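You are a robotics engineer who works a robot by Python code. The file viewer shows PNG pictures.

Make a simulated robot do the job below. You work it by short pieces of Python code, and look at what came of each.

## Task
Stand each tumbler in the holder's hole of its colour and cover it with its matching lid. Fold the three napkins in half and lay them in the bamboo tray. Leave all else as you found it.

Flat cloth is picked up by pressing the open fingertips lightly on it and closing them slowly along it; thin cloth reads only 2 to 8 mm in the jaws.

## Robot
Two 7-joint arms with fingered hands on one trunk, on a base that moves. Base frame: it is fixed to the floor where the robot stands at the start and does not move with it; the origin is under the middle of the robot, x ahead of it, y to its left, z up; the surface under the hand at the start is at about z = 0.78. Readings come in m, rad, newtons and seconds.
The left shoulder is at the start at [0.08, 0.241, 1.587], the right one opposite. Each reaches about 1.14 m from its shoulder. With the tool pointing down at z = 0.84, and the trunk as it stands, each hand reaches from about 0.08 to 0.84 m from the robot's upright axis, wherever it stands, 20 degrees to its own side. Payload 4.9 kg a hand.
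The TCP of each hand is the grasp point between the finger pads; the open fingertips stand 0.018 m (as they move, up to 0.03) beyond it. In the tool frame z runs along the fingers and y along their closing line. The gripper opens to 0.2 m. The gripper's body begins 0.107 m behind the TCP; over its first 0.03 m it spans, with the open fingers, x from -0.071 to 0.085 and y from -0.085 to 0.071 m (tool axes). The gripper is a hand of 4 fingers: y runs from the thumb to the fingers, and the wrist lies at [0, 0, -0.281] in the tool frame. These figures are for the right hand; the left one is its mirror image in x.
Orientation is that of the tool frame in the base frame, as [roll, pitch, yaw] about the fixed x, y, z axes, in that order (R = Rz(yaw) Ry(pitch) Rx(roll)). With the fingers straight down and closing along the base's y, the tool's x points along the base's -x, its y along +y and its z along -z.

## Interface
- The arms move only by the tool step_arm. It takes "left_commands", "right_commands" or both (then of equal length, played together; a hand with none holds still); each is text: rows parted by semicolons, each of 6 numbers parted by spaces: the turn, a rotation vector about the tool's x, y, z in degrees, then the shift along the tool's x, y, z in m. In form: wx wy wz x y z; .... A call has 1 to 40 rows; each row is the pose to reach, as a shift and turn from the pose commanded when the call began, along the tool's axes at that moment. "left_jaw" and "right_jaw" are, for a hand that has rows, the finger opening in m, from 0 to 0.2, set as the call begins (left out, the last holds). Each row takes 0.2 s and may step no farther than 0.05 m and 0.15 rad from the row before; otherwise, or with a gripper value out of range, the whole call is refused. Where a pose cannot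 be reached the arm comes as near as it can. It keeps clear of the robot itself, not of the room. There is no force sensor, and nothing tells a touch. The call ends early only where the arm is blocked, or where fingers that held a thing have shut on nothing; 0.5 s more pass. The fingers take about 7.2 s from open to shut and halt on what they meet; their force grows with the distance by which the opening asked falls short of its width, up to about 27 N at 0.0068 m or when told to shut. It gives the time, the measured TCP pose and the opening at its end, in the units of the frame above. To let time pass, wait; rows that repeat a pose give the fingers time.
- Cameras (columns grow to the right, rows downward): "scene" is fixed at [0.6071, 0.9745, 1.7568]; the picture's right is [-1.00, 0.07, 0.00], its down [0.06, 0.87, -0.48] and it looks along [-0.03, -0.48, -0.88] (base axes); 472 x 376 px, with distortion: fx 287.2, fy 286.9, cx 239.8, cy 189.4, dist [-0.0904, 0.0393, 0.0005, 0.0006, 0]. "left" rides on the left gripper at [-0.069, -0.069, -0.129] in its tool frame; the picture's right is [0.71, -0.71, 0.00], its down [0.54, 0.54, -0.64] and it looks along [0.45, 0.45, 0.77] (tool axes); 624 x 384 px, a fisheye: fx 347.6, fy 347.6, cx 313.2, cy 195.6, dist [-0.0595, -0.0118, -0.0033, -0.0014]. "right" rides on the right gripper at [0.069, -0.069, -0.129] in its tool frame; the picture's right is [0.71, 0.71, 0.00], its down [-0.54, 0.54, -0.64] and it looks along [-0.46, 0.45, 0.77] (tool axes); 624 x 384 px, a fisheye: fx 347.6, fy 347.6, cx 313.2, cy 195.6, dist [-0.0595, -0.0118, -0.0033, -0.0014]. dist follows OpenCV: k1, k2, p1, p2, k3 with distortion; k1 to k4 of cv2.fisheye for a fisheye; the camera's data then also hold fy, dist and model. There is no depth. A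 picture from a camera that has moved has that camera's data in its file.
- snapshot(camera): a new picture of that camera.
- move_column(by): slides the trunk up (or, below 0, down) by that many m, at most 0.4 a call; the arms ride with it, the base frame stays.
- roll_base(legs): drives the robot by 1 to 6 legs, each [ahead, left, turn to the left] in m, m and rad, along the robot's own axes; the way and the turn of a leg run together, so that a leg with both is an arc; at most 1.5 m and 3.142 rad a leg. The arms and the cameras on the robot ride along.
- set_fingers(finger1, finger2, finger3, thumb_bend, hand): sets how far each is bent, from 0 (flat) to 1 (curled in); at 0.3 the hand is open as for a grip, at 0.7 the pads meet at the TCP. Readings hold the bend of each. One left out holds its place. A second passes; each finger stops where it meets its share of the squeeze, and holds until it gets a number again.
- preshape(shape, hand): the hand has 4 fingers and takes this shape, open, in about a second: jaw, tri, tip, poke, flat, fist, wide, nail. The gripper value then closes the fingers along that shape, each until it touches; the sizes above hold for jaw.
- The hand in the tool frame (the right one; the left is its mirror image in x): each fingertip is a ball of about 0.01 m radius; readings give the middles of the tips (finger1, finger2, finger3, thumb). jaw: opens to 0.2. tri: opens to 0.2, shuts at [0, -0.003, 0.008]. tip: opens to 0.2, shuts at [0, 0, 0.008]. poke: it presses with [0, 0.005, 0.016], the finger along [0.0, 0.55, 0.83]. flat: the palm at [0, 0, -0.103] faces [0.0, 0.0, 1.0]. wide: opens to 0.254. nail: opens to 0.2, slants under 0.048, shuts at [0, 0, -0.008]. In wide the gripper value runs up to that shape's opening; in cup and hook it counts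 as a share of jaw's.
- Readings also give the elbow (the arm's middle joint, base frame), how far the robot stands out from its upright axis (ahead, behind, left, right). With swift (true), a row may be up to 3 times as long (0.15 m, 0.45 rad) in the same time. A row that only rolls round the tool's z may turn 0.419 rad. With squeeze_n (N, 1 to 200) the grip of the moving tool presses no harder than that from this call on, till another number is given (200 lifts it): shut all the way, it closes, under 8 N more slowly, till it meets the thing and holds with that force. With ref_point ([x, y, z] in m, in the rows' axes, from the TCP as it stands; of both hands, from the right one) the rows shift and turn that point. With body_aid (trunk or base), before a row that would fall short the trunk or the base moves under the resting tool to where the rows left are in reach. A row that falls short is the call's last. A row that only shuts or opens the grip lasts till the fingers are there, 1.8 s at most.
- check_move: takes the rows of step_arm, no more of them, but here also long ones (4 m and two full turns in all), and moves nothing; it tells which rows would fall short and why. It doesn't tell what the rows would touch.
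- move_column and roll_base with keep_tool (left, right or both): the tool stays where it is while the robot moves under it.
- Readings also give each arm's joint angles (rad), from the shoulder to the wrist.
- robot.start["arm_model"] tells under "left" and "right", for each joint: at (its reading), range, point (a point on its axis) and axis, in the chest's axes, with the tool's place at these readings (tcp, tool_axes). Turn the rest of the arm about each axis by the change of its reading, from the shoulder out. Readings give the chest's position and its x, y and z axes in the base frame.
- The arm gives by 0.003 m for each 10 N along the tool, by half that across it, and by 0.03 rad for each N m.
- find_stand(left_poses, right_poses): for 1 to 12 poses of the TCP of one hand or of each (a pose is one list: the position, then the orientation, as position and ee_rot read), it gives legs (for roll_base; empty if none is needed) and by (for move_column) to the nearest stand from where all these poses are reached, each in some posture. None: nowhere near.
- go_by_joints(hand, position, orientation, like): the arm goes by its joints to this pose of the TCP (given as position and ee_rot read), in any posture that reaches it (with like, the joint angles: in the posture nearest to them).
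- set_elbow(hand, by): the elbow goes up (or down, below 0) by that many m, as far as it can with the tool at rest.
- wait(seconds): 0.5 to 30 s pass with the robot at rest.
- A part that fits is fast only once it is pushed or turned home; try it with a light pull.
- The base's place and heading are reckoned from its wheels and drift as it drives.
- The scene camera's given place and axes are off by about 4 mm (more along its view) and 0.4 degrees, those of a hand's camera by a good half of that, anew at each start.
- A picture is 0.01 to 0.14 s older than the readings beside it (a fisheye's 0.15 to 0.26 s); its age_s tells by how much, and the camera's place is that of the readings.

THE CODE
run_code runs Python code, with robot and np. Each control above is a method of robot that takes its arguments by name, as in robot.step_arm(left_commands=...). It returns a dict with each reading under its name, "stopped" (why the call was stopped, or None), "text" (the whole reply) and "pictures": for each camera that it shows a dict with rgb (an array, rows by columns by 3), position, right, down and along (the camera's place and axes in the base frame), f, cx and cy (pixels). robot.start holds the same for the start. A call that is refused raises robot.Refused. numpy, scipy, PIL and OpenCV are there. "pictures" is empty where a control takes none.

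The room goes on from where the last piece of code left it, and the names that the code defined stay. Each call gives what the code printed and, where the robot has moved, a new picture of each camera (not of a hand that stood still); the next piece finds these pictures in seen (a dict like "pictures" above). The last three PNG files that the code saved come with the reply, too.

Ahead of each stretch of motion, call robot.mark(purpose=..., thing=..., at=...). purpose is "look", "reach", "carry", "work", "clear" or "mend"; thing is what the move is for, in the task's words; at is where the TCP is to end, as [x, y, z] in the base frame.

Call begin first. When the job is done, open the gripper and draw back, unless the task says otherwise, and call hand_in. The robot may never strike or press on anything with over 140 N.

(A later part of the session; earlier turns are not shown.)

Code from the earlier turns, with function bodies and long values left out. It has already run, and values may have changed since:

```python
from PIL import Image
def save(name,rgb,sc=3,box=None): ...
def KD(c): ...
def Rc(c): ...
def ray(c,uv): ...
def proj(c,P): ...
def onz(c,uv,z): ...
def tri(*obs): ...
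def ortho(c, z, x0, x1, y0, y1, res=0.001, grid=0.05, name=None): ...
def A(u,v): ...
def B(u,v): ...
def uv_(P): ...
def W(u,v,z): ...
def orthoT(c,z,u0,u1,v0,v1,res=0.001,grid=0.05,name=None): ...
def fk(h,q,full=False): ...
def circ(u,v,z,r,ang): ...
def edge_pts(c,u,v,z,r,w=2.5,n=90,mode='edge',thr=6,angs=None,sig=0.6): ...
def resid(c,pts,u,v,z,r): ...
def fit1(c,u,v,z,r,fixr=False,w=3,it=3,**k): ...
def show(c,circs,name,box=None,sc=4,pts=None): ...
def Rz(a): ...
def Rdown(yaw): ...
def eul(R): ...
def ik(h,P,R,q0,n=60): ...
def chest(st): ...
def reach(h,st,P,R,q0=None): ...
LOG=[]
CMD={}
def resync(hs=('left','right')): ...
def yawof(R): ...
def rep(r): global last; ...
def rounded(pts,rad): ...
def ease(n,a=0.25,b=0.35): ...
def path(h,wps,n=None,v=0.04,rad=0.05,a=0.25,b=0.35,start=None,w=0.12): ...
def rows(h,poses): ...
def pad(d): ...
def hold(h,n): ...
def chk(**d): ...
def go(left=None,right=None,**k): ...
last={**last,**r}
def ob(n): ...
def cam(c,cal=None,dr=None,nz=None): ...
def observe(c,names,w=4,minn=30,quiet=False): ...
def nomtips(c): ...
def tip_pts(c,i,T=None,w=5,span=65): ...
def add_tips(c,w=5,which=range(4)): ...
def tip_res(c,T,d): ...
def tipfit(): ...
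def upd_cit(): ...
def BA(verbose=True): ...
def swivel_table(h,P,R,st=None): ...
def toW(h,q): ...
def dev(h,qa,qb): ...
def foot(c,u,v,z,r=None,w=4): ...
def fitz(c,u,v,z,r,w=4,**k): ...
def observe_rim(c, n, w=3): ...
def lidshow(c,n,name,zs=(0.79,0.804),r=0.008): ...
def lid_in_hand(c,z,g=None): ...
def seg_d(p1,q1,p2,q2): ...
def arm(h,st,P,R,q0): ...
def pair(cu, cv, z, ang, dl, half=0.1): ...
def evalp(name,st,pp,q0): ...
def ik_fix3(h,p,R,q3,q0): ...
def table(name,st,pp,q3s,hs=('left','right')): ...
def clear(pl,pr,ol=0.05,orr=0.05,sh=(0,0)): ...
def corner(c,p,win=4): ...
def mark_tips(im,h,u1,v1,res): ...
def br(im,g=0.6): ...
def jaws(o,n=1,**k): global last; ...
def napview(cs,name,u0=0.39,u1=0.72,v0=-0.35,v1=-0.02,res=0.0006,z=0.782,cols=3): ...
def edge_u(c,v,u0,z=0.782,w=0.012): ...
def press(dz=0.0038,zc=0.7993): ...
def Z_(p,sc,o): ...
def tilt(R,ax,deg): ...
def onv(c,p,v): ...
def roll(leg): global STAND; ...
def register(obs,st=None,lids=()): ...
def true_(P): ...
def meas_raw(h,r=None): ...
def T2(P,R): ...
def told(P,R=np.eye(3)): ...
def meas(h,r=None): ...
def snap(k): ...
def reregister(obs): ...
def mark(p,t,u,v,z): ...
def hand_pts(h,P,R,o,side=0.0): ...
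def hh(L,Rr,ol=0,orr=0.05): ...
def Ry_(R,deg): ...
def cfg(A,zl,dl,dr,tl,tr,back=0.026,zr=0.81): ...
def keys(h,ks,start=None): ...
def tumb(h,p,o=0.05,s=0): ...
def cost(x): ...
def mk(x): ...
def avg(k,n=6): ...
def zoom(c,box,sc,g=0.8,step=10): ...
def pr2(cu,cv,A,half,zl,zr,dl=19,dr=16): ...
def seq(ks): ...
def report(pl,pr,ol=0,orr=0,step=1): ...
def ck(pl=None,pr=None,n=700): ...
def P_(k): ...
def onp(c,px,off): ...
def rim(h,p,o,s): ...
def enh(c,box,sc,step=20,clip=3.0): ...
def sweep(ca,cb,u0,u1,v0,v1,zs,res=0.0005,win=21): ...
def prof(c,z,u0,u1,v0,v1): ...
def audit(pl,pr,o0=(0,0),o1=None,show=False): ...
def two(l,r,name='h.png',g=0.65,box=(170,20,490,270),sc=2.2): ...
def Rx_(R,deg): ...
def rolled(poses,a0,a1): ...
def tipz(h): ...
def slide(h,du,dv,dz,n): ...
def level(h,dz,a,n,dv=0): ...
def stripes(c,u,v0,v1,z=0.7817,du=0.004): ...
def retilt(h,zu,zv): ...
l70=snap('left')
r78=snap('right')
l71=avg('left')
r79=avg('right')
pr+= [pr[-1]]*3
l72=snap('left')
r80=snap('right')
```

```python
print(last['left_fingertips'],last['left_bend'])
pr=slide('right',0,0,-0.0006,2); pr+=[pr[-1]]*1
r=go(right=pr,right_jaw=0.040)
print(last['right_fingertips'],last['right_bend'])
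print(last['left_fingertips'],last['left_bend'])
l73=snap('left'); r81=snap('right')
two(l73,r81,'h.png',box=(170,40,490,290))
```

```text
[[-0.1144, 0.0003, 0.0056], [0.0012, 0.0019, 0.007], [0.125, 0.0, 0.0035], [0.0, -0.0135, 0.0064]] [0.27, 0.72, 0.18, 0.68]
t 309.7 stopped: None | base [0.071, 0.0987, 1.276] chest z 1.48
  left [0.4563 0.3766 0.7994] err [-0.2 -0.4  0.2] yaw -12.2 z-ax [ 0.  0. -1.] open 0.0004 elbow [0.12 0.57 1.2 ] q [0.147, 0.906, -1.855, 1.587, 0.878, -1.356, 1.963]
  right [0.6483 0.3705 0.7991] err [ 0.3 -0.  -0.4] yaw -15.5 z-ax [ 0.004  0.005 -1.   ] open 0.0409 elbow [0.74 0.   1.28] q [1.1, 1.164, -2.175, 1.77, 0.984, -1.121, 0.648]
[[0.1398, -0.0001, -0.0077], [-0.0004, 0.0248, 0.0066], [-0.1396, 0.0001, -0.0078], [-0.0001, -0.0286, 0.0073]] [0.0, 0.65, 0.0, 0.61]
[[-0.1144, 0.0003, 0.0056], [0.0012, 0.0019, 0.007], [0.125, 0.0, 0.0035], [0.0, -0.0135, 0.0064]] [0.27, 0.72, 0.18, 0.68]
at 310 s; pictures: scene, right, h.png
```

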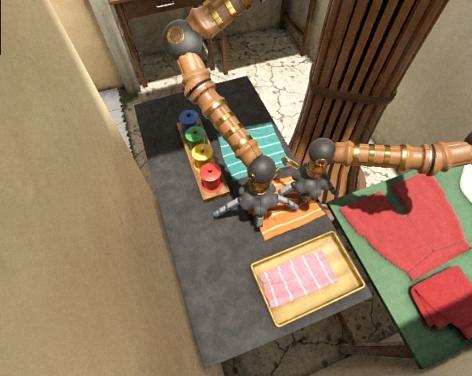

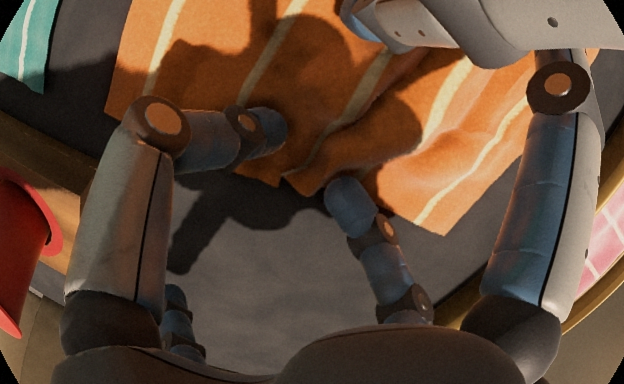

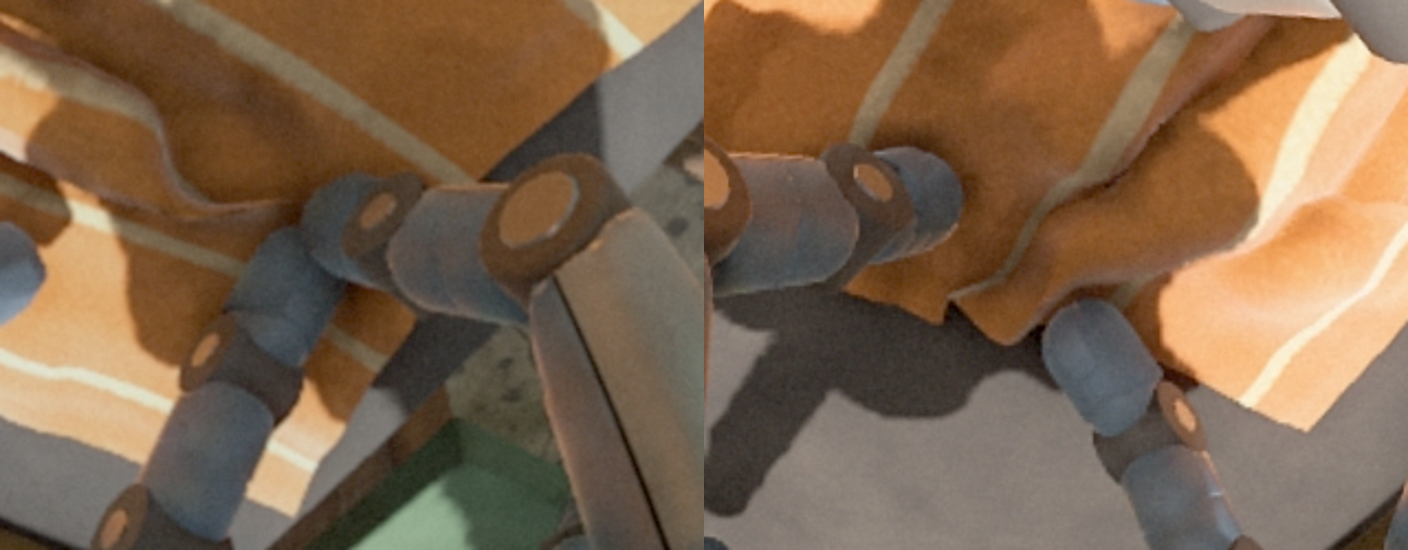

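```python
r=go(right=hold('right',2),right_jaw=0.020,squeeze_n=6)
print(last['right_fingertips'],last['right_bend'])
l74=snap('left'); r82=snap('right')
two(l74,r82,'h.png',box=(170,40,490,290))
```

```text
t 311.4 stopped: None | base [0.071, 0.0987, 1.276] chest z 1.48
  left [0.4563 0.3767 0.7994] err [-0.2 -0.3  0.2] yaw -12.2 z-ax [ 0.  0. -1.] open 0.0004 elbow [0.12 0.57 1.2 ] q [0.147, 0.906, -1.855, 1.587, 0.878, -1.356, 1.963]
  right [0.6483 0.3705 0.7991] err [ 0.3 -0.  -0.4] yaw -15.5 z-ax [ 0.004  0.005 -1.   ] open 0.0198 elbow [0.74 0.   1.28] q [1.1, 1.164, -2.175, 1.77, 0.984, -1.121, 0.648]
[[0.1276, 0.0001, 0.0008], [0.0004, 0.0124, 0.0036], [-0.1284, 0.0002, -0.0006], [-0.0005, -0.0153, 0.005]] [0.18, 0.71, 0.18, 0.66]
at 312 s; pictures: scene, right, h.png
```

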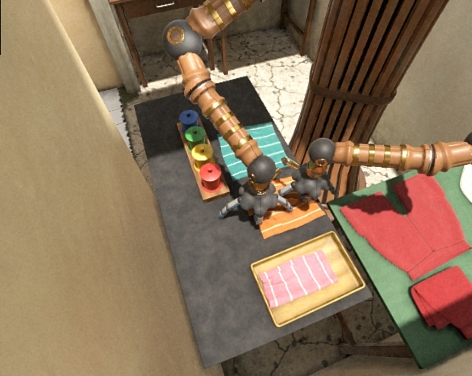

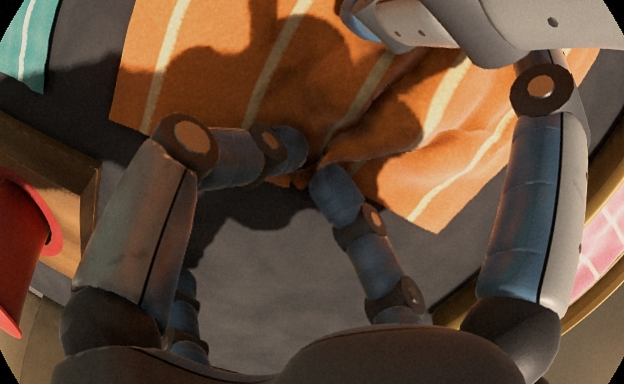

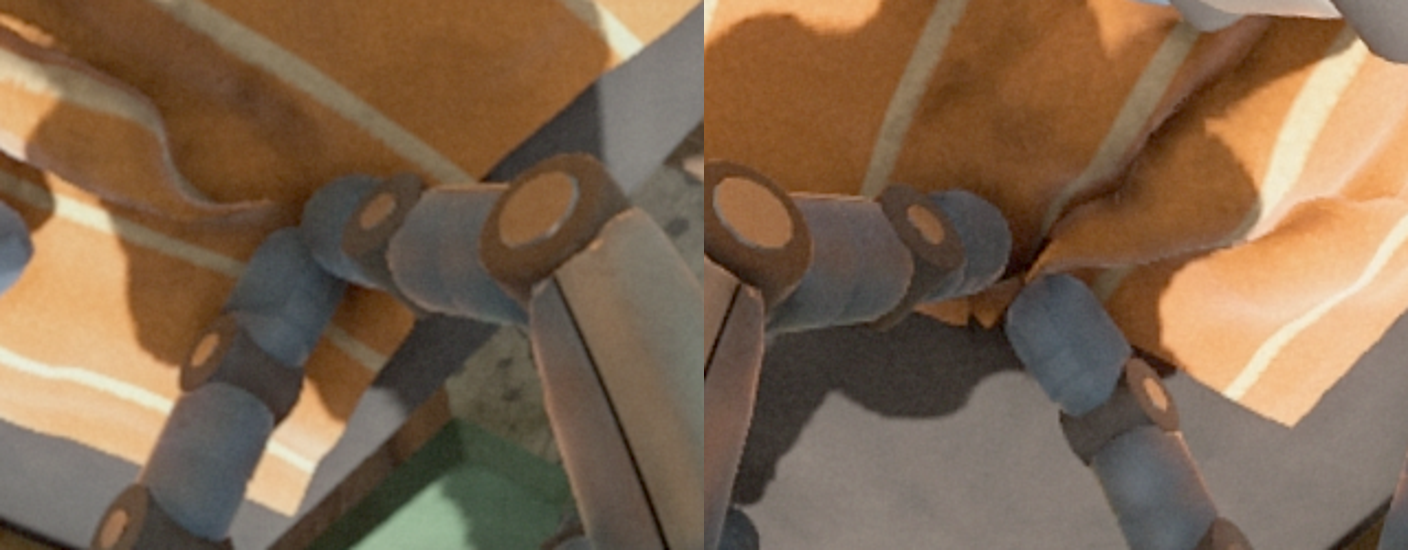

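```python
r82=avg('right'); l74=avg('left')
Image.fromarray(enh(r82,(240,90,400,220),8)).save('b.png')
Image.fromarray(enh(l74,(230,90,390,220),8)).save('a.png')
print(last['right_fingertips'],last['right_bend'],last['right_opening'])
for e in LOG:
    if 'left_fingertips' in e and e.get('left_shape')=='tip':
        print(e['clock'],'L',e['left_opening'],e['left_bend'],np.array(e['left_fingertips'])[[1,3]][:,1:].ravel(),round(e['left_position'][2],4),'| R',e['right_opening'],e['right_bend'],np.array(e['right_fingertips'])[[1,3]][:,1:].ravel(),round(e['right_position'][2],4))
```

```text
0.7] [ 0.0086  0.008  -0.0075  0.007 ] 0.9567
189.1 L 0.0 [0.26, 0.68, 0.26, 0.7] [ 0.0042  0.0104 -0.0093  0.0105] 0.8852 | R 0.0609 [0.0, 0.58, 0.0, 0.57] [ 0.0402  0.0083 -0.0399  0.0081] 0.8568
190.9 L 0.0 [0.26, 0.68, 0.26, 0.7] [ 0.0042  0.0104 -0.0093  0.0105] 0.8854 | R 0.0685 [0.0, 0.56, 0.0, 0.56] [ 0.0434  0.0079 -0.0439  0.0074] 0.804
193.5 L 0.0 [0.27, 0.68, 0.26, 0.7] [ 0.0057  0.011  -0.0103  0.0099] 0.8854 | R 0.0 [0.0, 0.67, 0.0, 0.7] [ 0.0093  0.0132 -0.0108  0.0103] 0.8076
196.9 L 0.0 [0.27, 0.69, 0.26, 0.7] [ 0.0037  0.0095 -0.0087  0.0099] 0.9681 | R 0.0 [0.26, 0.67, 0.26, 0.7] [ 0.0081  0.0116 -0.0108  0.0103] 0.9433
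202.5 L 0.0 [0.27, 0.69, 0.26, 0.7] [ 0.0044  0.0104 -0.0085  0.01  ] 0.8264 | R 0.0 [0.26, 0.67, 0.26, 0.7] [ 0.0081  0.0116 -0.0108  0.0103] 0.8183
205.0 L 0.0 [0.27, 0.69, 0.26, 0.7] [ 0.0044  0.0104 -0.0085  0.01  ] 0.8264 | R 0.0448 [0.0, 0.61, 0.0, 0.61] [ 0.033   0.0074 -0.032   0.0077] 0.8474
206.5 L 0.0 [0.27, 0.69, 0.26, 0.7] [ 0.0044  0.0104 -0.0085  0.01  ] 0.8263 | R 0.0398 [0.0, 0.62, 0.0, 0.62] [ 0.0288  0.0077 -0.0291  0.0076] 0.8265
208.0 L 0.0 [0.27, 0.69, 0.26, 0.7] [ 0.0044  0.0104 -0.0085  0.01  ] 0.8264 | R 0.0313 [0.0, 0.7, 0.0, 0.64] [ 0.0145  0.0031 -0.0189  0.0047] 0.8084
209.3 L 0.0 [0.27, 0.69, 0.26, 0.7] [ 0.0044  0.0104 -0.0085  0.01  ] 0.8265 | R 0.0318 [0.0, 0.64, 0.0, 0.63] [ 0.0255  0.0075 -0.025   0.0083] 0.8057
212.8 L 0.0 [0.27, 0.69, 0.26, 0.7] [ 0.0044  0.0104 -0.0085  0.01  ] 0.8265 | R 0.0 [0.21, 0.7, 0.19, 0.7] [ 0.0094  0.0092 -0.0103  0.0094] 0.8075
214.8 L 0.0 [0.27, 0.69, 0.26, 0.7] [ 0.0044  0.0104 -0.0085  0.01  ] 0.8264 | R 0.0 [0.26, 0.7, 0.19, 0.7] [ 0.0094  0.0092 -0.0103  0.0094] 0.8385
216.3 L 0.0 [0.27, 0.69, 0.26, 0.7] [ 0.0044  0.0104 -0.0085  0.01  ] 0.83 | R 0.0 [0.26, 0.7, 0.19, 0.7] [ 0.0094  0.0092 -0.0103  0.0094] 0.8298
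219.9 L 0.0452 [0.0, 0.61, 0.0, 0.61] [ 0.0313  0.0083 -0.0326  0.0082] 0.8423 | R 0.0456 [0.0, 0.61, 0.0, 0.61] [ 0.0325  0.0084 -0.0324  0.0079] 0.8417
221.7 L 0.0384 [0.0, 0.63, 0.0, 0.62] [ 0.0283  0.0079 -0.0288  0.0076] 0.8052 | R 0.0405 [0.0, 0.62, 0.0, 0.62] [ 0.0282  0.008  -0.0307  0.0079] 0.8051
228.3 L 0.0 [0.12, 0.68, 0.12, 0.7] [ 0.0087  0.0116 -0.0072  0.0112] 0.8088 | R 0.0 [0.12, 0.69, 0.12, 0.7] [ 0.0103  0.0103 -0.0076  0.0104] 0.8074
230.6 L 0.0 [0.0, 0.69, 0.0, 0.7] [ 0.0091  0.0098 -0.007   0.0095] 0.8903 | R 0.0 [0.26, 0.69, 0.26, 0.7] [ 0.0109  0.0102 -0.0076  0.0104] 0.8884
233.5 L 0.0203 [0.0, 0.66, 0.0, 0.66] [ 0.02    0.0079 -0.02    0.0091] 0.8949 | R 0.0 [0.26, 0.69, 0.26, 0.7] [ 0.0109  0.0102 -0.0076  0.0104] 0.8152
236.7 L 0.0203 [0.0, 0.66, 0.0, 0.66] [ 0.02    0.0079 -0.02    0.0091] 0.895 | R 0.0298 [0.0, 0.64, 0.0, 0.64] [ 0.0252  0.0082 -0.0258  0.0081] 0.8338
238.4 L 0.0203 [0.0, 0.66, 0.0, 0.66] [ 0.02    0.0079 -0.02    0.0091] 0.895 | R 0.0148 [0.0, 0.67, 0.0, 0.67] [ 0.0174  0.0082 -0.0169  0.0074] 0.8069
239.8 L 0.0203 [0.0, 0.66, 0.0, 0.66] [ 0.02    0.0079 -0.02    0.0091] 0.8951 | R 0.015 [0.0, 0.67, 0.0, 0.67] [ 0.0174  0.0082 -0.0169  0.0074] 0.8066
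241.8 L 0.0203 [0.0, 0.66, 0.0, 0.66] [ 0.02    0.0079 -0.02    0.0091] 0.8951 | R 0.015 [0.0, 0.67, 0.0, 0.67] [ 0.0174  0.0082 -0.0169  0.0074] 0.8067
245.8 L 0.0155 [0.0, 0.67, 0.0, 0.67] [ 0.0166  0.008  -0.0167  0.0076] 0.8074 | R 0.015 [0.0, 0.67, 0.0, 0.67] [ 0.0174  0.0082 -0.0169  0.0074] 0.8076
247.8 L 0.0155 [0.0, 0.67, 0.0, 0.67] [ 0.0166  0.008  -0.0167  0.0076] 0.8069 | R 0.015 [0.0, 0.67, 0.0, 0.67] [ 0.0174  0.0082 -0.0169  0.0074] 0.8064
249.6 L 0.0155 [0.0, 0.67, 0.0, 0.67] [ 0.0166  0.008  -0.0167  0.0076] 0.8084 | R 0.015 [0.0, 0.67, 0.0, 0.67] [ 0.0174  0.0082 -0.0169  0.0074] 0.8064
251.4 L 0.0155 [0.0, 0.67, 0.0, 0.67] [ 0.0166  0.008  -0.0167  0.0076] 0.8203 | R 0.0151 [0.0, 0.67, 0.0, 0.67] [ 0.0174  0.0082 -0.0169  0.0074] 0.8062
254.6 L 0.0839 [0.0, 0.53, 0.0, 0.53] [ 0.0521  0.0075 -0.0519  0.0083] 0.8453 | R 0.0509 [0.0, 0.6, 0.0, 0.6] [ 0.0345  0.0077 -0.0344  0.0072] 0.8071
258.6 L 0.0839 [0.0, 0.53, 0.0, 0.53] [ 0.0521  0.0075 -0.0519  0.0083] 0.8458 | R 0.0119 [0.0, 0.68, 0.0, 0.68] [ 0.0153  0.008  -0.0159  0.0079] 0.8085
260.9 L 0.0839 [0.0, 0.53, 0.0, 0.53] [ 0.0521  0.0075 -0.0519  0.0083] 0.8459 | R 0.046 [0.0, 0.61, 0.0, 0.61] [ 0.0321  0.0086 -0.0332  0.008 ] 0.8063
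263.2 L 0.0839 [0.0, 0.53, 0.0, 0.53] [ 0.0521  0.0075 -0.0519  0.0083] 0.8459 | R 0.0 [0.0, 0.67, 0.0, 0.7] [ 0.0061  0.011  -0.0084  0.0118] 0.8096
265.6 L 0.0839 [0.0, 0.53, 0.0, 0.53] [ 0.0521  0.0075 -0.0519  0.0083] 0.8458 | R 0.0 [0.0, 0.7, 0.0, 0.7] [ 0.0081  0.0107 -0.0069  0.0091] 0.8228
269.3 L 0.0647 [0.0, 0.57, 0.0, 0.57] [ 0.0424  0.0081 -0.0418  0.008 ] 0.8285 | R 0.0506 [0.0, 0.6, 0.0, 0.6] [ 0.0348  0.0079 -0.034   0.0081] 0.8301
271.0 L 0.0647 [0.0, 0.57, 0.0, 0.57] [ 0.0424  0.0081 -0.0418  0.008 ] 0.8066 | R 0.0502 [0.0, 0.6, 0.0, 0.6] [ 0.0348  0.008  -0.034   0.0081] 0.8074
274.1 L 0.0123 [0.0, 0.67, 0.0, 0.68] [ 0.0168  0.0085 -0.0137  0.0086] 0.8061 | R 0.0143 [0.1, 0.68, 0.1, 0.67] [ 0.0153  0.0067 -0.0151  0.0083] 0.8063
275.2 L 0.0102 [0.16, 0.71, 0.21, 0.69] [ 0.0113  0.005  -0.0087  0.0062] 0.8055 | R 0.0133 [0.19, 0.71, 0.17, 0.68] [ 0.0088  0.0041 -0.0113  0.006 ] 0.8059
276.7 L 0.0076 [0.16, 0.7, 0.14, 0.69] [ 0.011   0.0056 -0.0092  0.0062] 0.8055 | R 0.0133 [0.19, 0.71, 0.19, 0.68] [ 0.0088  0.0041 -0.0113  0.006 ] 0.806
279.2 L 0.0059 [0.26, 0.7, 0.26, 0.69] [ 0.011   0.0056 -0.0092  0.0062] 0.8436 | R 0.0133 [0.19, 0.71, 0.19, 0.68] [ 0.0088  0.0041 -0.0113  0.006 ] 0.8444
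282.1 L 0.0059 [0.26, 0.7, 0.26, 0.69] [ 0.011   0.0056 -0.0092  0.0062] 0.8429 | R 0.0133 [0.19, 0.71, 0.19, 0.68] [ 0.0088  0.0041 -0.0113  0.006 ] 0.8419
283.9 L 0.0059 [0.26, 0.7, 0.26, 0.69] [ 0.011   0.0056 -0.0092  0.0062] 0.8096 | R 0.0133 [0.19, 0.71, 0.19, 0.68] [ 0.0088  0.0041 -0.0113  0.006 ] 0.8094
286.6 L 0.0282 [0.0, 0.64, 0.0, 0.64] [ 0.0256  0.009  -0.024   0.0081] 0.8506 | R 0.0333 [0.0, 0.63, 0.0, 0.63] [ 0.0262  0.0083 -0.0273  0.0078] 0.8518
289.7 L 0.0706 [0.0, 0.56, 0.0, 0.56] [ 0.0465  0.0074 -0.0462  0.0081] 0.8035 | R 0.0719 [0.0, 0.56, 0.0, 0.56] [ 0.0463  0.0082 -0.0466  0.007 ] 0.8032
290.7 L 0.0707 [0.0, 0.56, 0.0, 0.56] [ 0.0465  0.0074 -0.0448  0.0079] 0.7995 | R 0.0723 [0.0, 0.55, 0.0, 0.56] [ 0.0463  0.0082 -0.0466  0.007 ] 0.8
292.6 L 0.0353 [0.24, 0.67, 0.16, 0.63] [ 0.0199  0.0048 -0.0232  0.0062] 0.7991 | R 0.0332 [0.0, 0.64, 0.0, 0.63] [ 0.0265  0.0081 -0.0264  0.0077] 0.7998
294.9 L 0.0297 [0.0, 0.65, 0.0, 0.64] [ 0.0237  0.0065 -0.0236  0.0079] 0.7992 | R 0.0727 [0.0, 0.56, 0.0, 0.55] [ 0.0448  0.0076 -0.0459  0.0083] 0.7997
296.8 L 0.0296 [0.0, 0.65, 0.0, 0.64] [ 0.0237  0.0065 -0.0236  0.0079] 0.7991 | R 0.0345 [0.0, 0.65, 0.0, 0.64] [ 0.0237  0.0058 -0.0231  0.0067] 0.7994
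299.8 L 0.0296 [0.0, 0.65, 0.0, 0.64] [ 0.0237  0.0065 -0.0236  0.0079] 0.7992 | R 0.0678 [0.0, 0.57, 0.0, 0.56] [ 0.0426  0.0079 -0.0434  0.0077] 0.7994
301.1 L 0.0296 [0.0, 0.65, 0.0, 0.64] [ 0.0229  0.0081 -0.0236  0.0079] 0.7991 | R 0.046 [0.14, 0.65, 0.15, 0.61] [ 0.0252  0.0045 -0.0267  0.0059] 0.7977
301.1 L 0.0296 [0.0, 0.65, 0.0, 0.64] [ 0.0229  0.0081 -0.0236  0.0079] 0.7991 | R 0.046 [0.14, 0.65, 0.15, 0.61] [ 0.0252  0.0045 -0.0267  0.0059] 0.7977
303.2 L 0.015 [0.0, 0.67, 0.0, 0.67] [ 0.0178  0.0082 -0.0182  0.0092] 0.8003 | R 0.0364 [0.26, 0.67, 0.26, 0.63] [ 0.0206  0.0036 -0.0214  0.0052] 0.798
304.3 L 0.0013 [0.0, 0.71, 0.0, 0.68] [ 0.0052  0.0084 -0.0137  0.0075] 0.8005 | R 0.0364 [0.26, 0.67, 0.26, 0.63] [ 0.0206  0.0036 -0.0214  0.0052] 0.7976
305.9 L 0.0004 [0.27, 0.72, 0.18, 0.68] [ 0.0019  0.007  -0.0135  0.0064] 0.7994 | R 0.0364 [0.26, 0.67, 0.26, 0.63] [ 0.0206  0.0036 -0.0214  0.0052] 0.8
309.7 L 0.0004 [0.27, 0.72, 0.18, 0.68] [ 0.0019  0.007  -0.0135  0.0064] 0.7994 | R 0.0409 [0.0, 0.65, 0.0, 0.61] [ 0.0248  0.0066 -0.0286  0.0073] 0.7991
311.4 L 0.0004 [0.27, 0.72, 0.18, 0.68] [ 0.0019  0.007  -0.0135  0.0064] 0.7994 | R 0.0198 [0.18, 0.71, 0.18, 0.66] [ 0.0124  0.0036 -0.0153  0.005 ] 0.7991
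at 312 s; pictures: b.png, a.png
```

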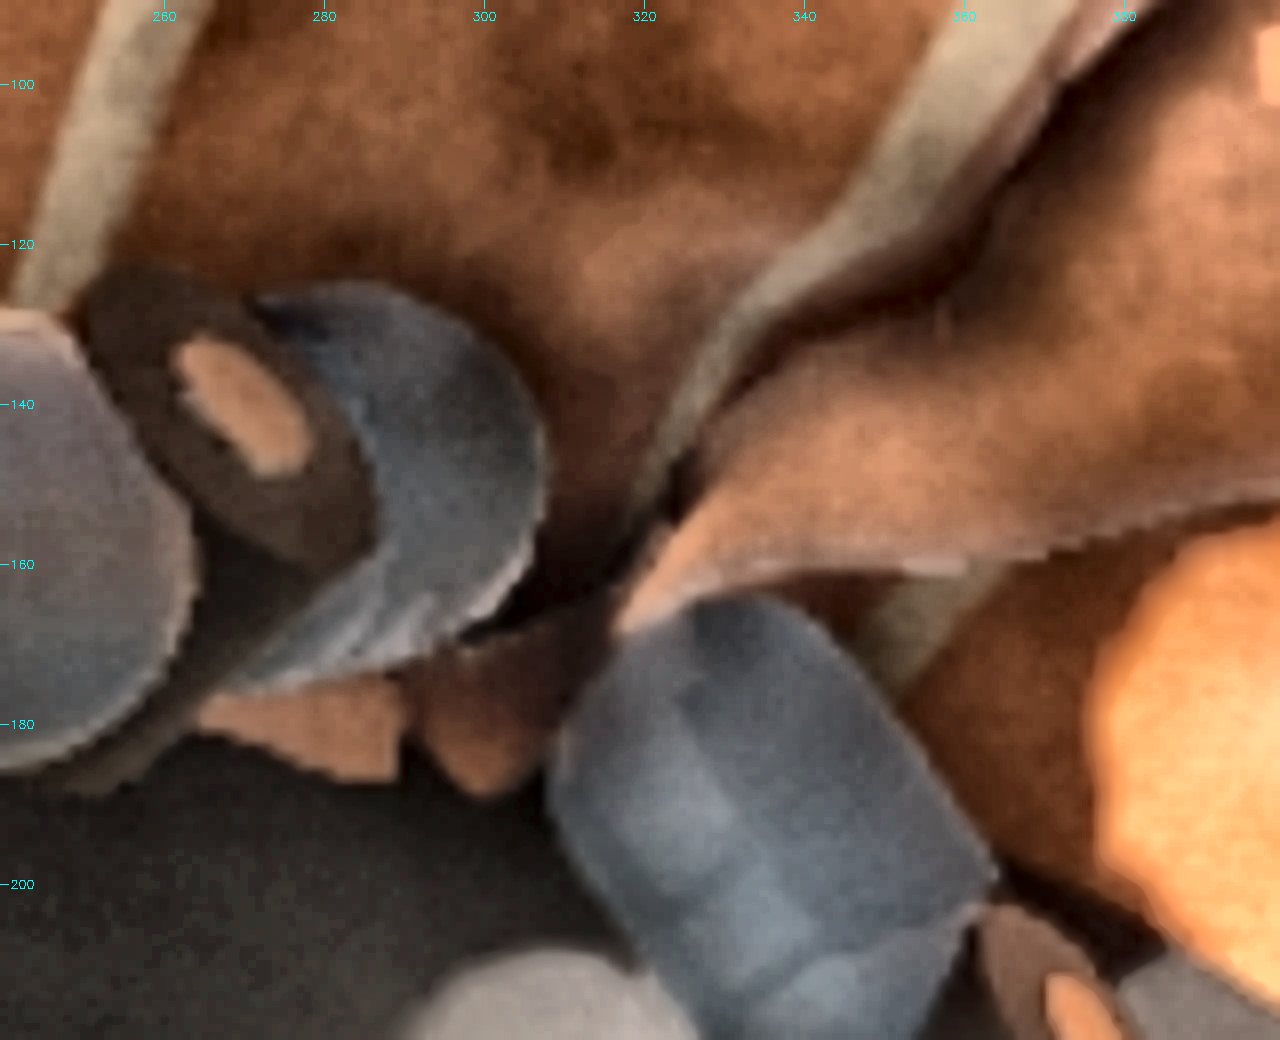

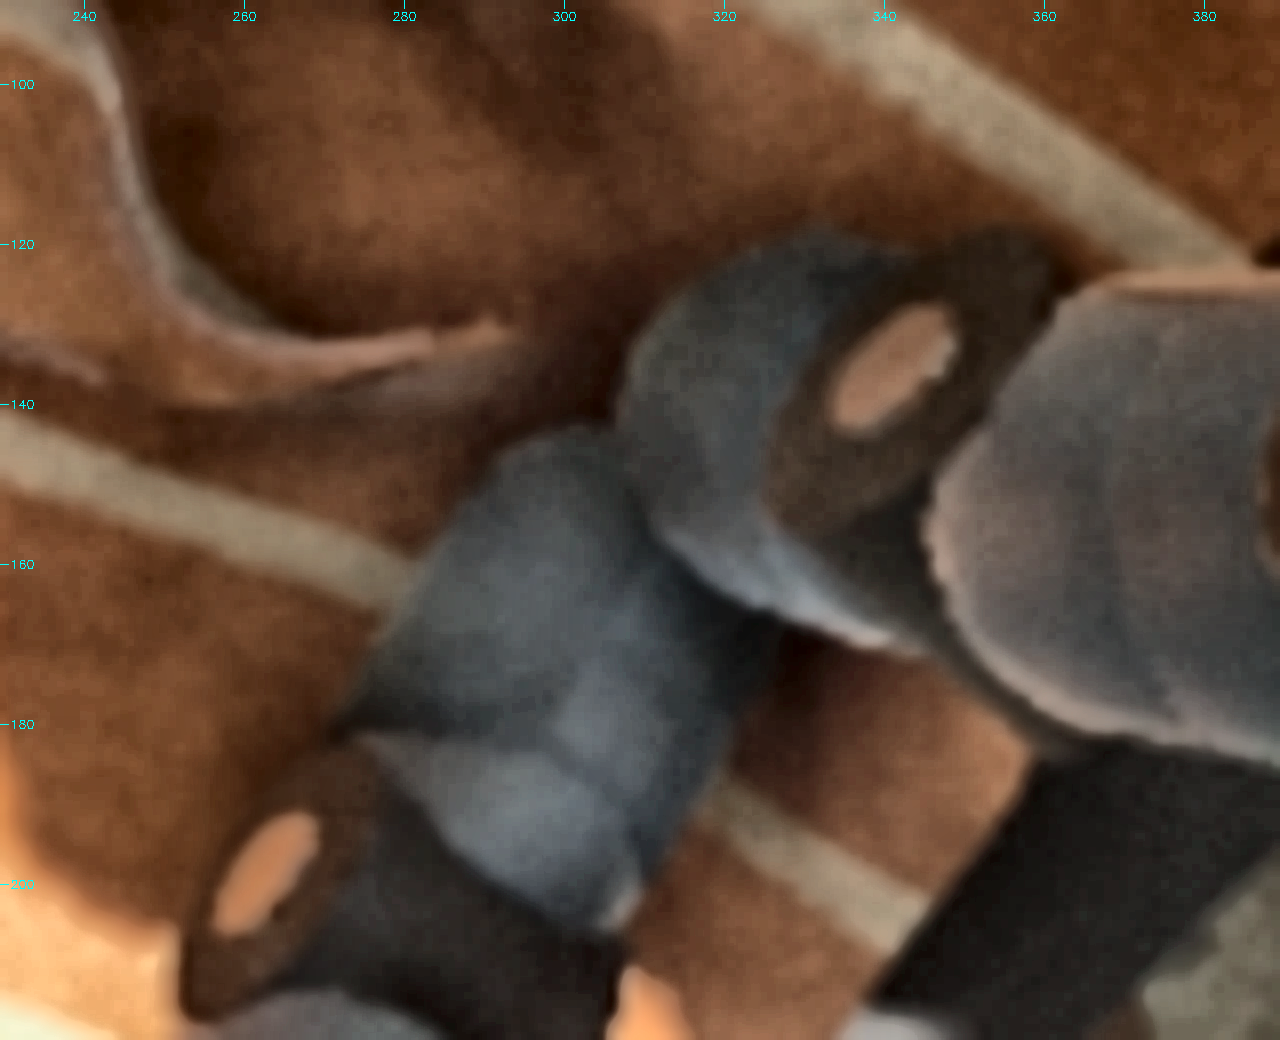

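```python
r=go(right=hold('right',3),right_jaw=0,squeeze_n=6)
r=rep(robot.wait(seconds=1.0))
print(last['right_fingertips'],last['right_bend'])
mark('carry','orange napkin: lift by its midline',0.552,0.374,0.83)
def rise(h,zs):
    P,R=CMD[h]; return [(P+W(0,0,z),R) for z in zs]
zs=[0.001,0.0025,0.0045,0.007,0.011,0.017,0.024,0.030]
pl,pr=rise('left',zs),rise('right',zs)
audit(pl,pr)
r=go(left=pl,right=pr)
print(last['left_fingertips'],last['right_fingertips'])
l75=snap('left'); r83=snap('right')
two(l75,r83,'h.png',box=(170,40,490,290))
```

```text
t 312.8 stopped: None | base [0.071, 0.0987, 1.276] chest z 1.48
  left [0.4563 0.3766 0.7994] err [-0.2 -0.4  0.2] yaw -12.2 z-ax [ 0.  0. -1.] open 0.0004 elbow [0.12 0.57 1.2 ] q [0.147, 0.906, -1.855, 1.587, 0.88, -1.356, 1.963]
  right [0.6483 0.3705 0.7992] err [ 0.3 -0.  -0.3] yaw -15.5 z-ax [ 0.004  0.005 -1.   ] open 0.0147 elbow [0.74 0.   1.28] q [1.1, 1.164, -2.175, 1.77, 0.984, -1.121, 0.648]
t 313.8 stopped: None | base [0.071, 0.0987, 1.276] chest z 1.48
  left [0.4563 0.3767 0.7994] err [-0.2 -0.3  0.2] yaw -12.2 z-ax [ 0.  0. -1.] open 0.0004 elbow [0.12 0.57 1.2 ] q [0.147, 0.906, -1.855, 1.587, 0.88, -1.356, 1.963]
  right [0.6483 0.3705 0.7993] err [ 0.3 -0.  -0.2] yaw -15.5 z-ax [ 0.004  0.005 -1.   ] open 0.0137 elbow [0.74 0.   1.28] q [1.1, 1.164, -2.175, 1.77, 0.984, -1.121, 0.648]
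[[0.1148, 0.0001, 0.0062], [0.0006, 0.0087, 0.0035], [-0.1143, 0.0003, 0.006], [-0.0001, -0.0121, 0.005]] [0.26, 0.71, 0.26, 0.67]
min hands 0.010(1) rimL 0.098(1) rimR 0.105(1) tumblers 0.079(1) | spacing 0.192..0.192
t 315.8 stopped: None | base [0.071, 0.0987, 1.276] chest z 1.4805
  left [0.456  0.3769 0.8298] err [-0.5 -0.1  0.6] yaw -12.2 z-ax [ 0.002 -0.    -1.   ] open 0.0005 elbow [0.12 0.58 1.21] q [0.159, 0.937, -1.841, 1.649, 0.902, -1.4, 1.986]
  right [0.6486 0.3708 0.8289] err [ 0.6  0.3 -0.6] yaw -15.5 z-ax [ 0.005  0.006 -1.   ] open 0.0136 elbow [ 0.75 -0.    1.3 ] q [1.114, 1.199, -2.149, 1.829, 1.005, -1.157, 0.661]
[[-0.1144, 0.0003, 0.0056], [0.0006, 0.0014, 0.0072], [0.1258, 0.0003, 0.0015], [0.0, -0.0135, 0.0064]] [[0.1148, 0.0001, 0.0062], [0.0006, 0.0087, 0.0035], [-0.1143, 0.0003, 0.006], [-0.0001, -0.0121, 0.005]]
at 316 s; pictures: scene, right, left, h.png
```

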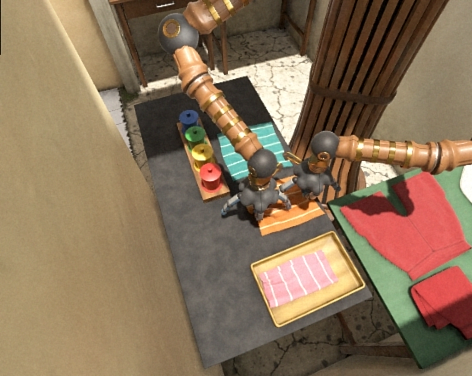

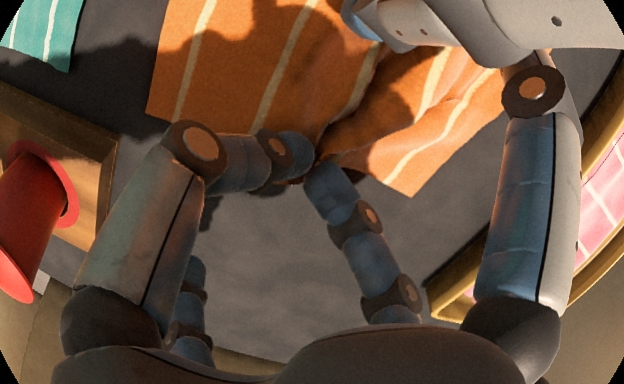

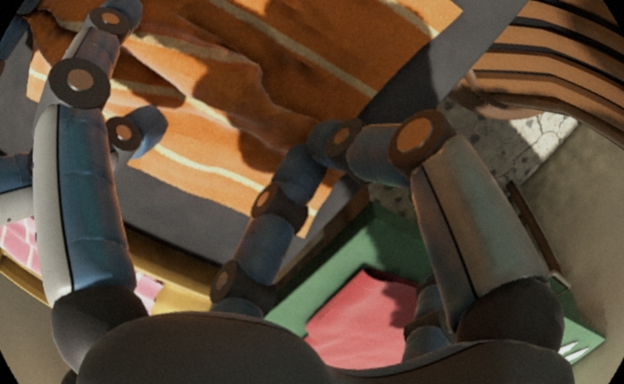

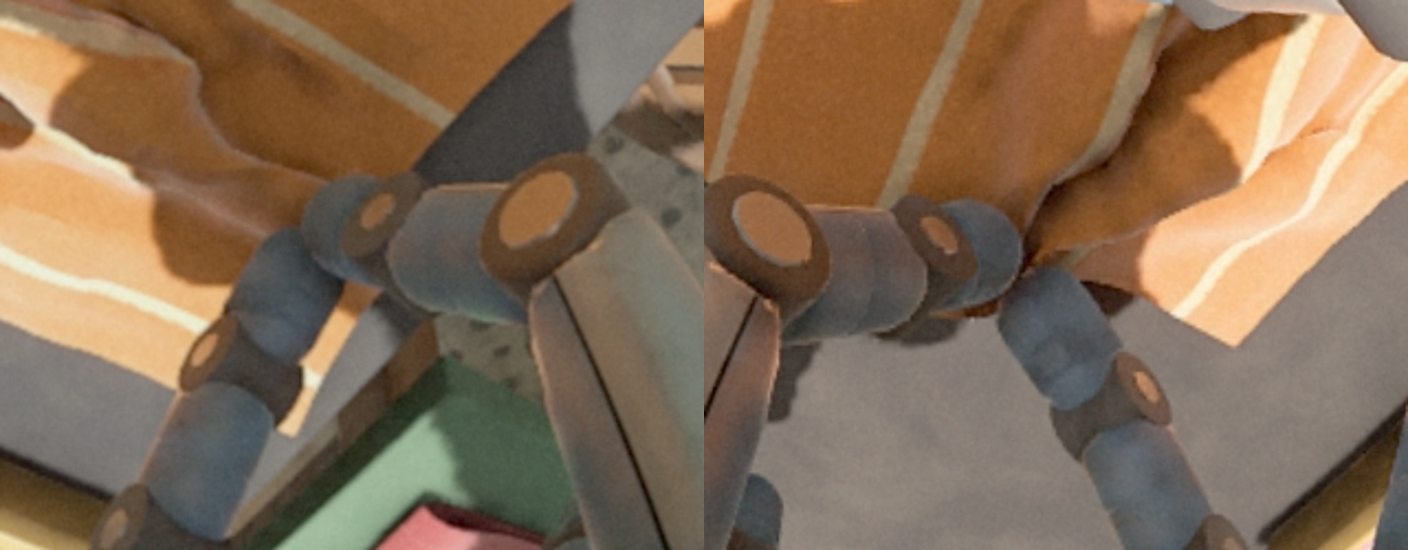

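```python
l75=avg('left'); r83=avg('right'); s37=avg('scene')
napview([l74,l75,r82,r83],'c.png',0.38,0.74,0.22,0.54,0.0006,0.782,2)
Image.fromarray(enh(l75,(130,20,450,300),4)).save('a.png')
Image.fromarray(enh(s37,(215,150,345,250),9)).save('b.png')
```

```text
at 316 s; pictures: c.png, a.png, b.png
```

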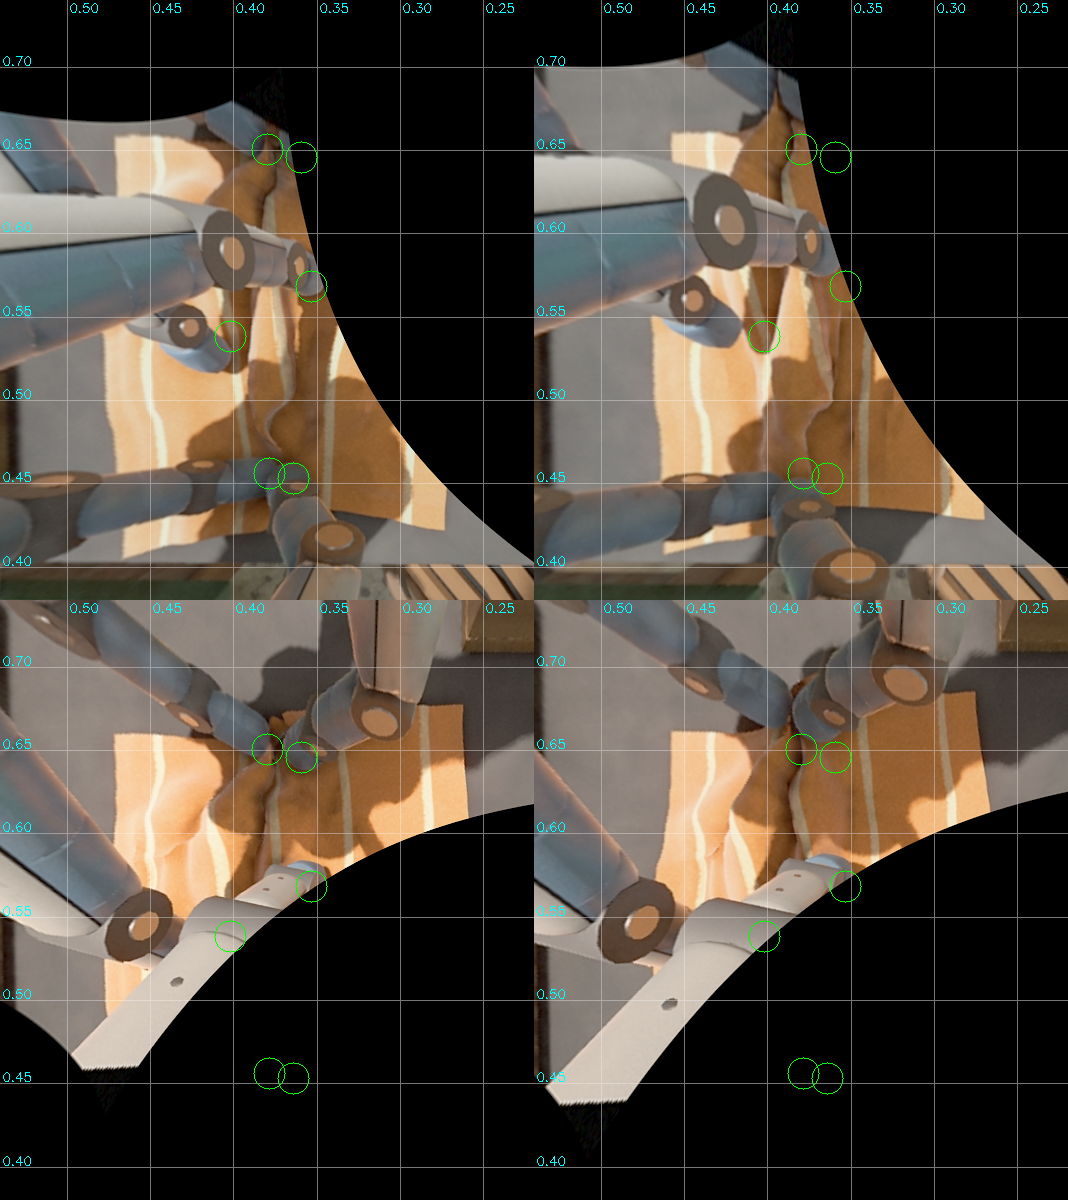

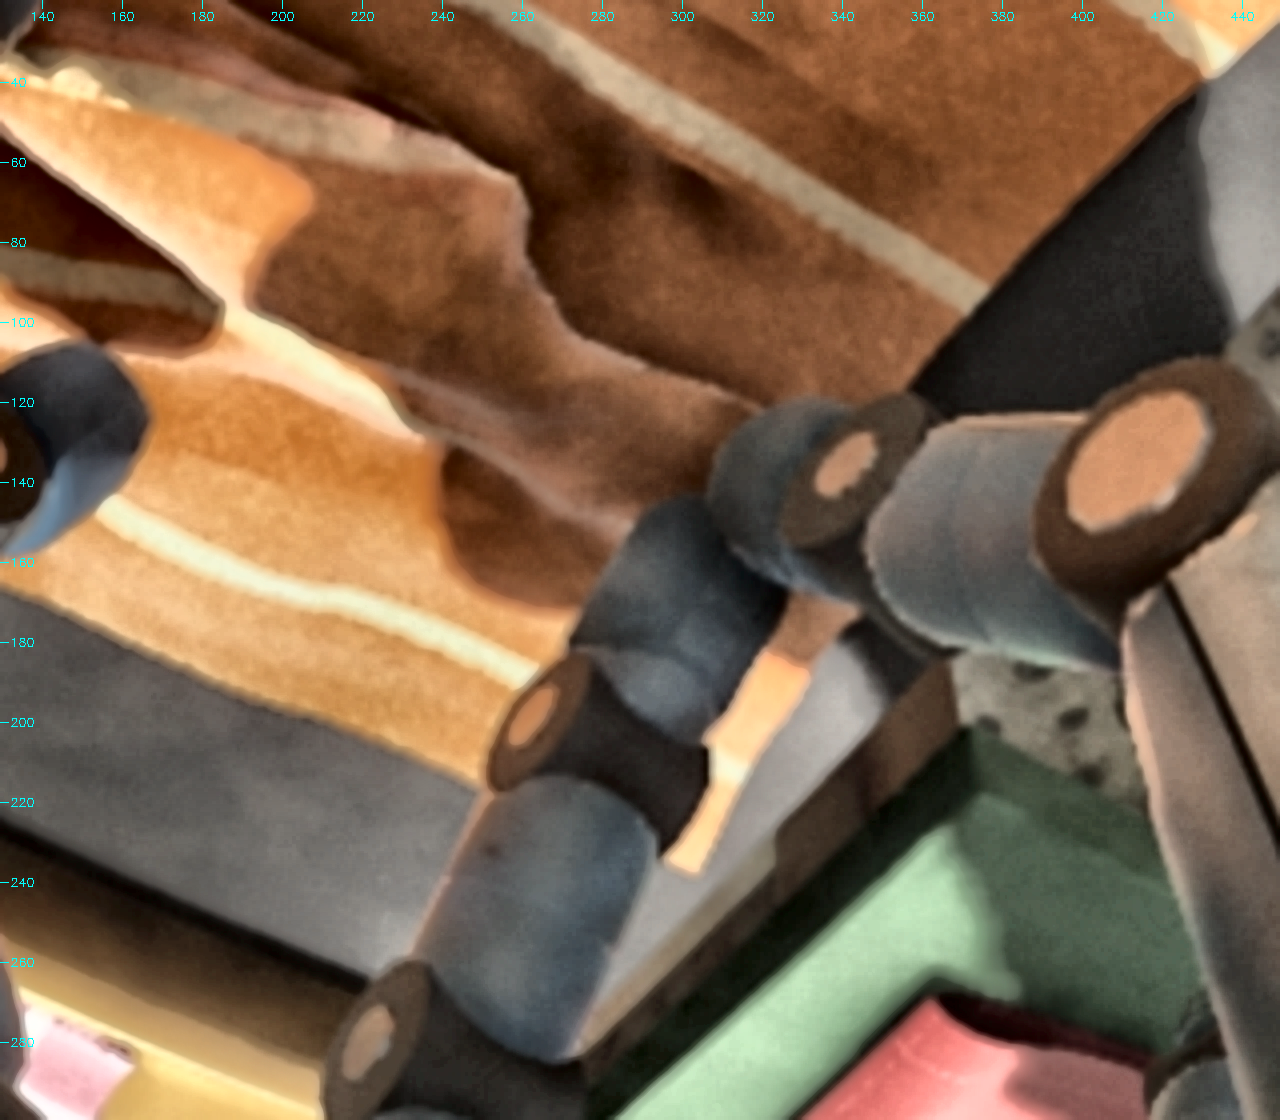

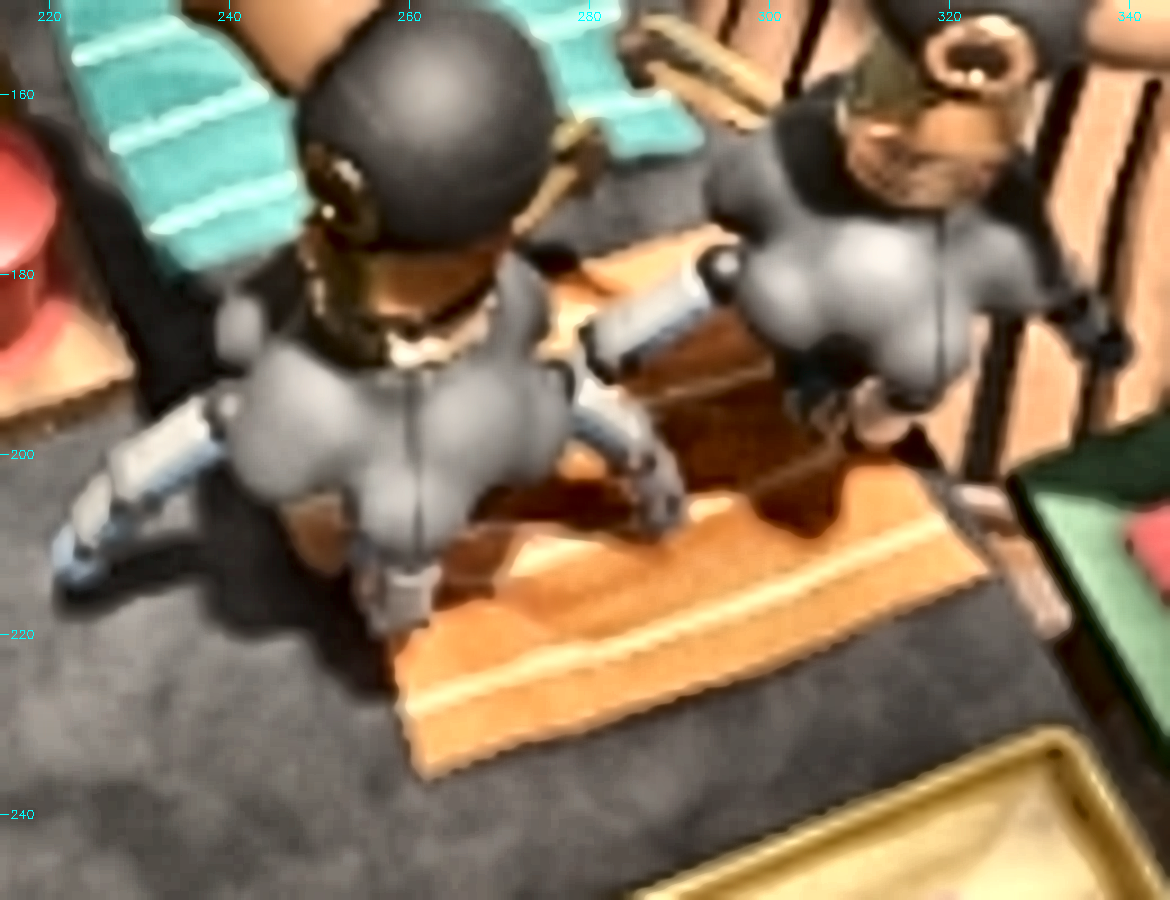

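```python
pl=keys('left',[(3,0.462,0.370,0.826,-12,0),(7,0.464,0.368,0.806,-12,0),(10,0.464,0.368,0.7995,-12,0)])
a=audit(pl,None,(0,0),(0.058,0)); ck(pl,None)
assert a[0]>0.003
mark('mend','orange napkin: pinch its near end again',0.464,0.368,0.7995)
r=go(left=pl,left_jaw=0.058)
print(last['left_fingertips'],last['left_bend'])
l76=avg('left'); r84=snap('right')
Image.fromarray(enh(l76,(130,20,450,300),4)).save('a.png')
napview([l75,l76],'c.png',0.38,0.74,0.22,0.54,0.0006,0.782,2)
```

```text
min hands 0.011(5) rimL 0.093(10) rimR 0.119(1) tumblers 0.079(1) | spacing 0.185..0.190
check: every row is in reach
t 318.4 stopped: None | base [0.071, 0.0987, 1.276] chest z 1.4806
  left [0.4639 0.3674 0.7997] err [-0.1 -0.6  0.2] yaw -12.2 z-ax [ 0.  0. -1.] open 0.0588 elbow [0.13 0.57 1.19] q [0.117, 0.897, -1.834, 1.569, 0.874, -1.363, 1.967]
  right [0.6485 0.3707 0.8286] err [ 0.5  0.2 -0.9] yaw -15.5 z-ax [ 0.004  0.005 -1.   ] open 0.0136 elbow [ 0.75 -0.    1.3 ] q [1.114, 1.197, -2.149, 1.829, 1.005, -1.157, 0.66]
[[-0.146, -0.0002, -0.0126], [-0.0009, 0.0386, 0.0086], [0.1463, -0.0005, -0.0131], [0.0, -0.0389, 0.0073]] [0.0, 0.59, 0.0, 0.58]
at 318 s; pictures: scene, left, a.png, c.png
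```

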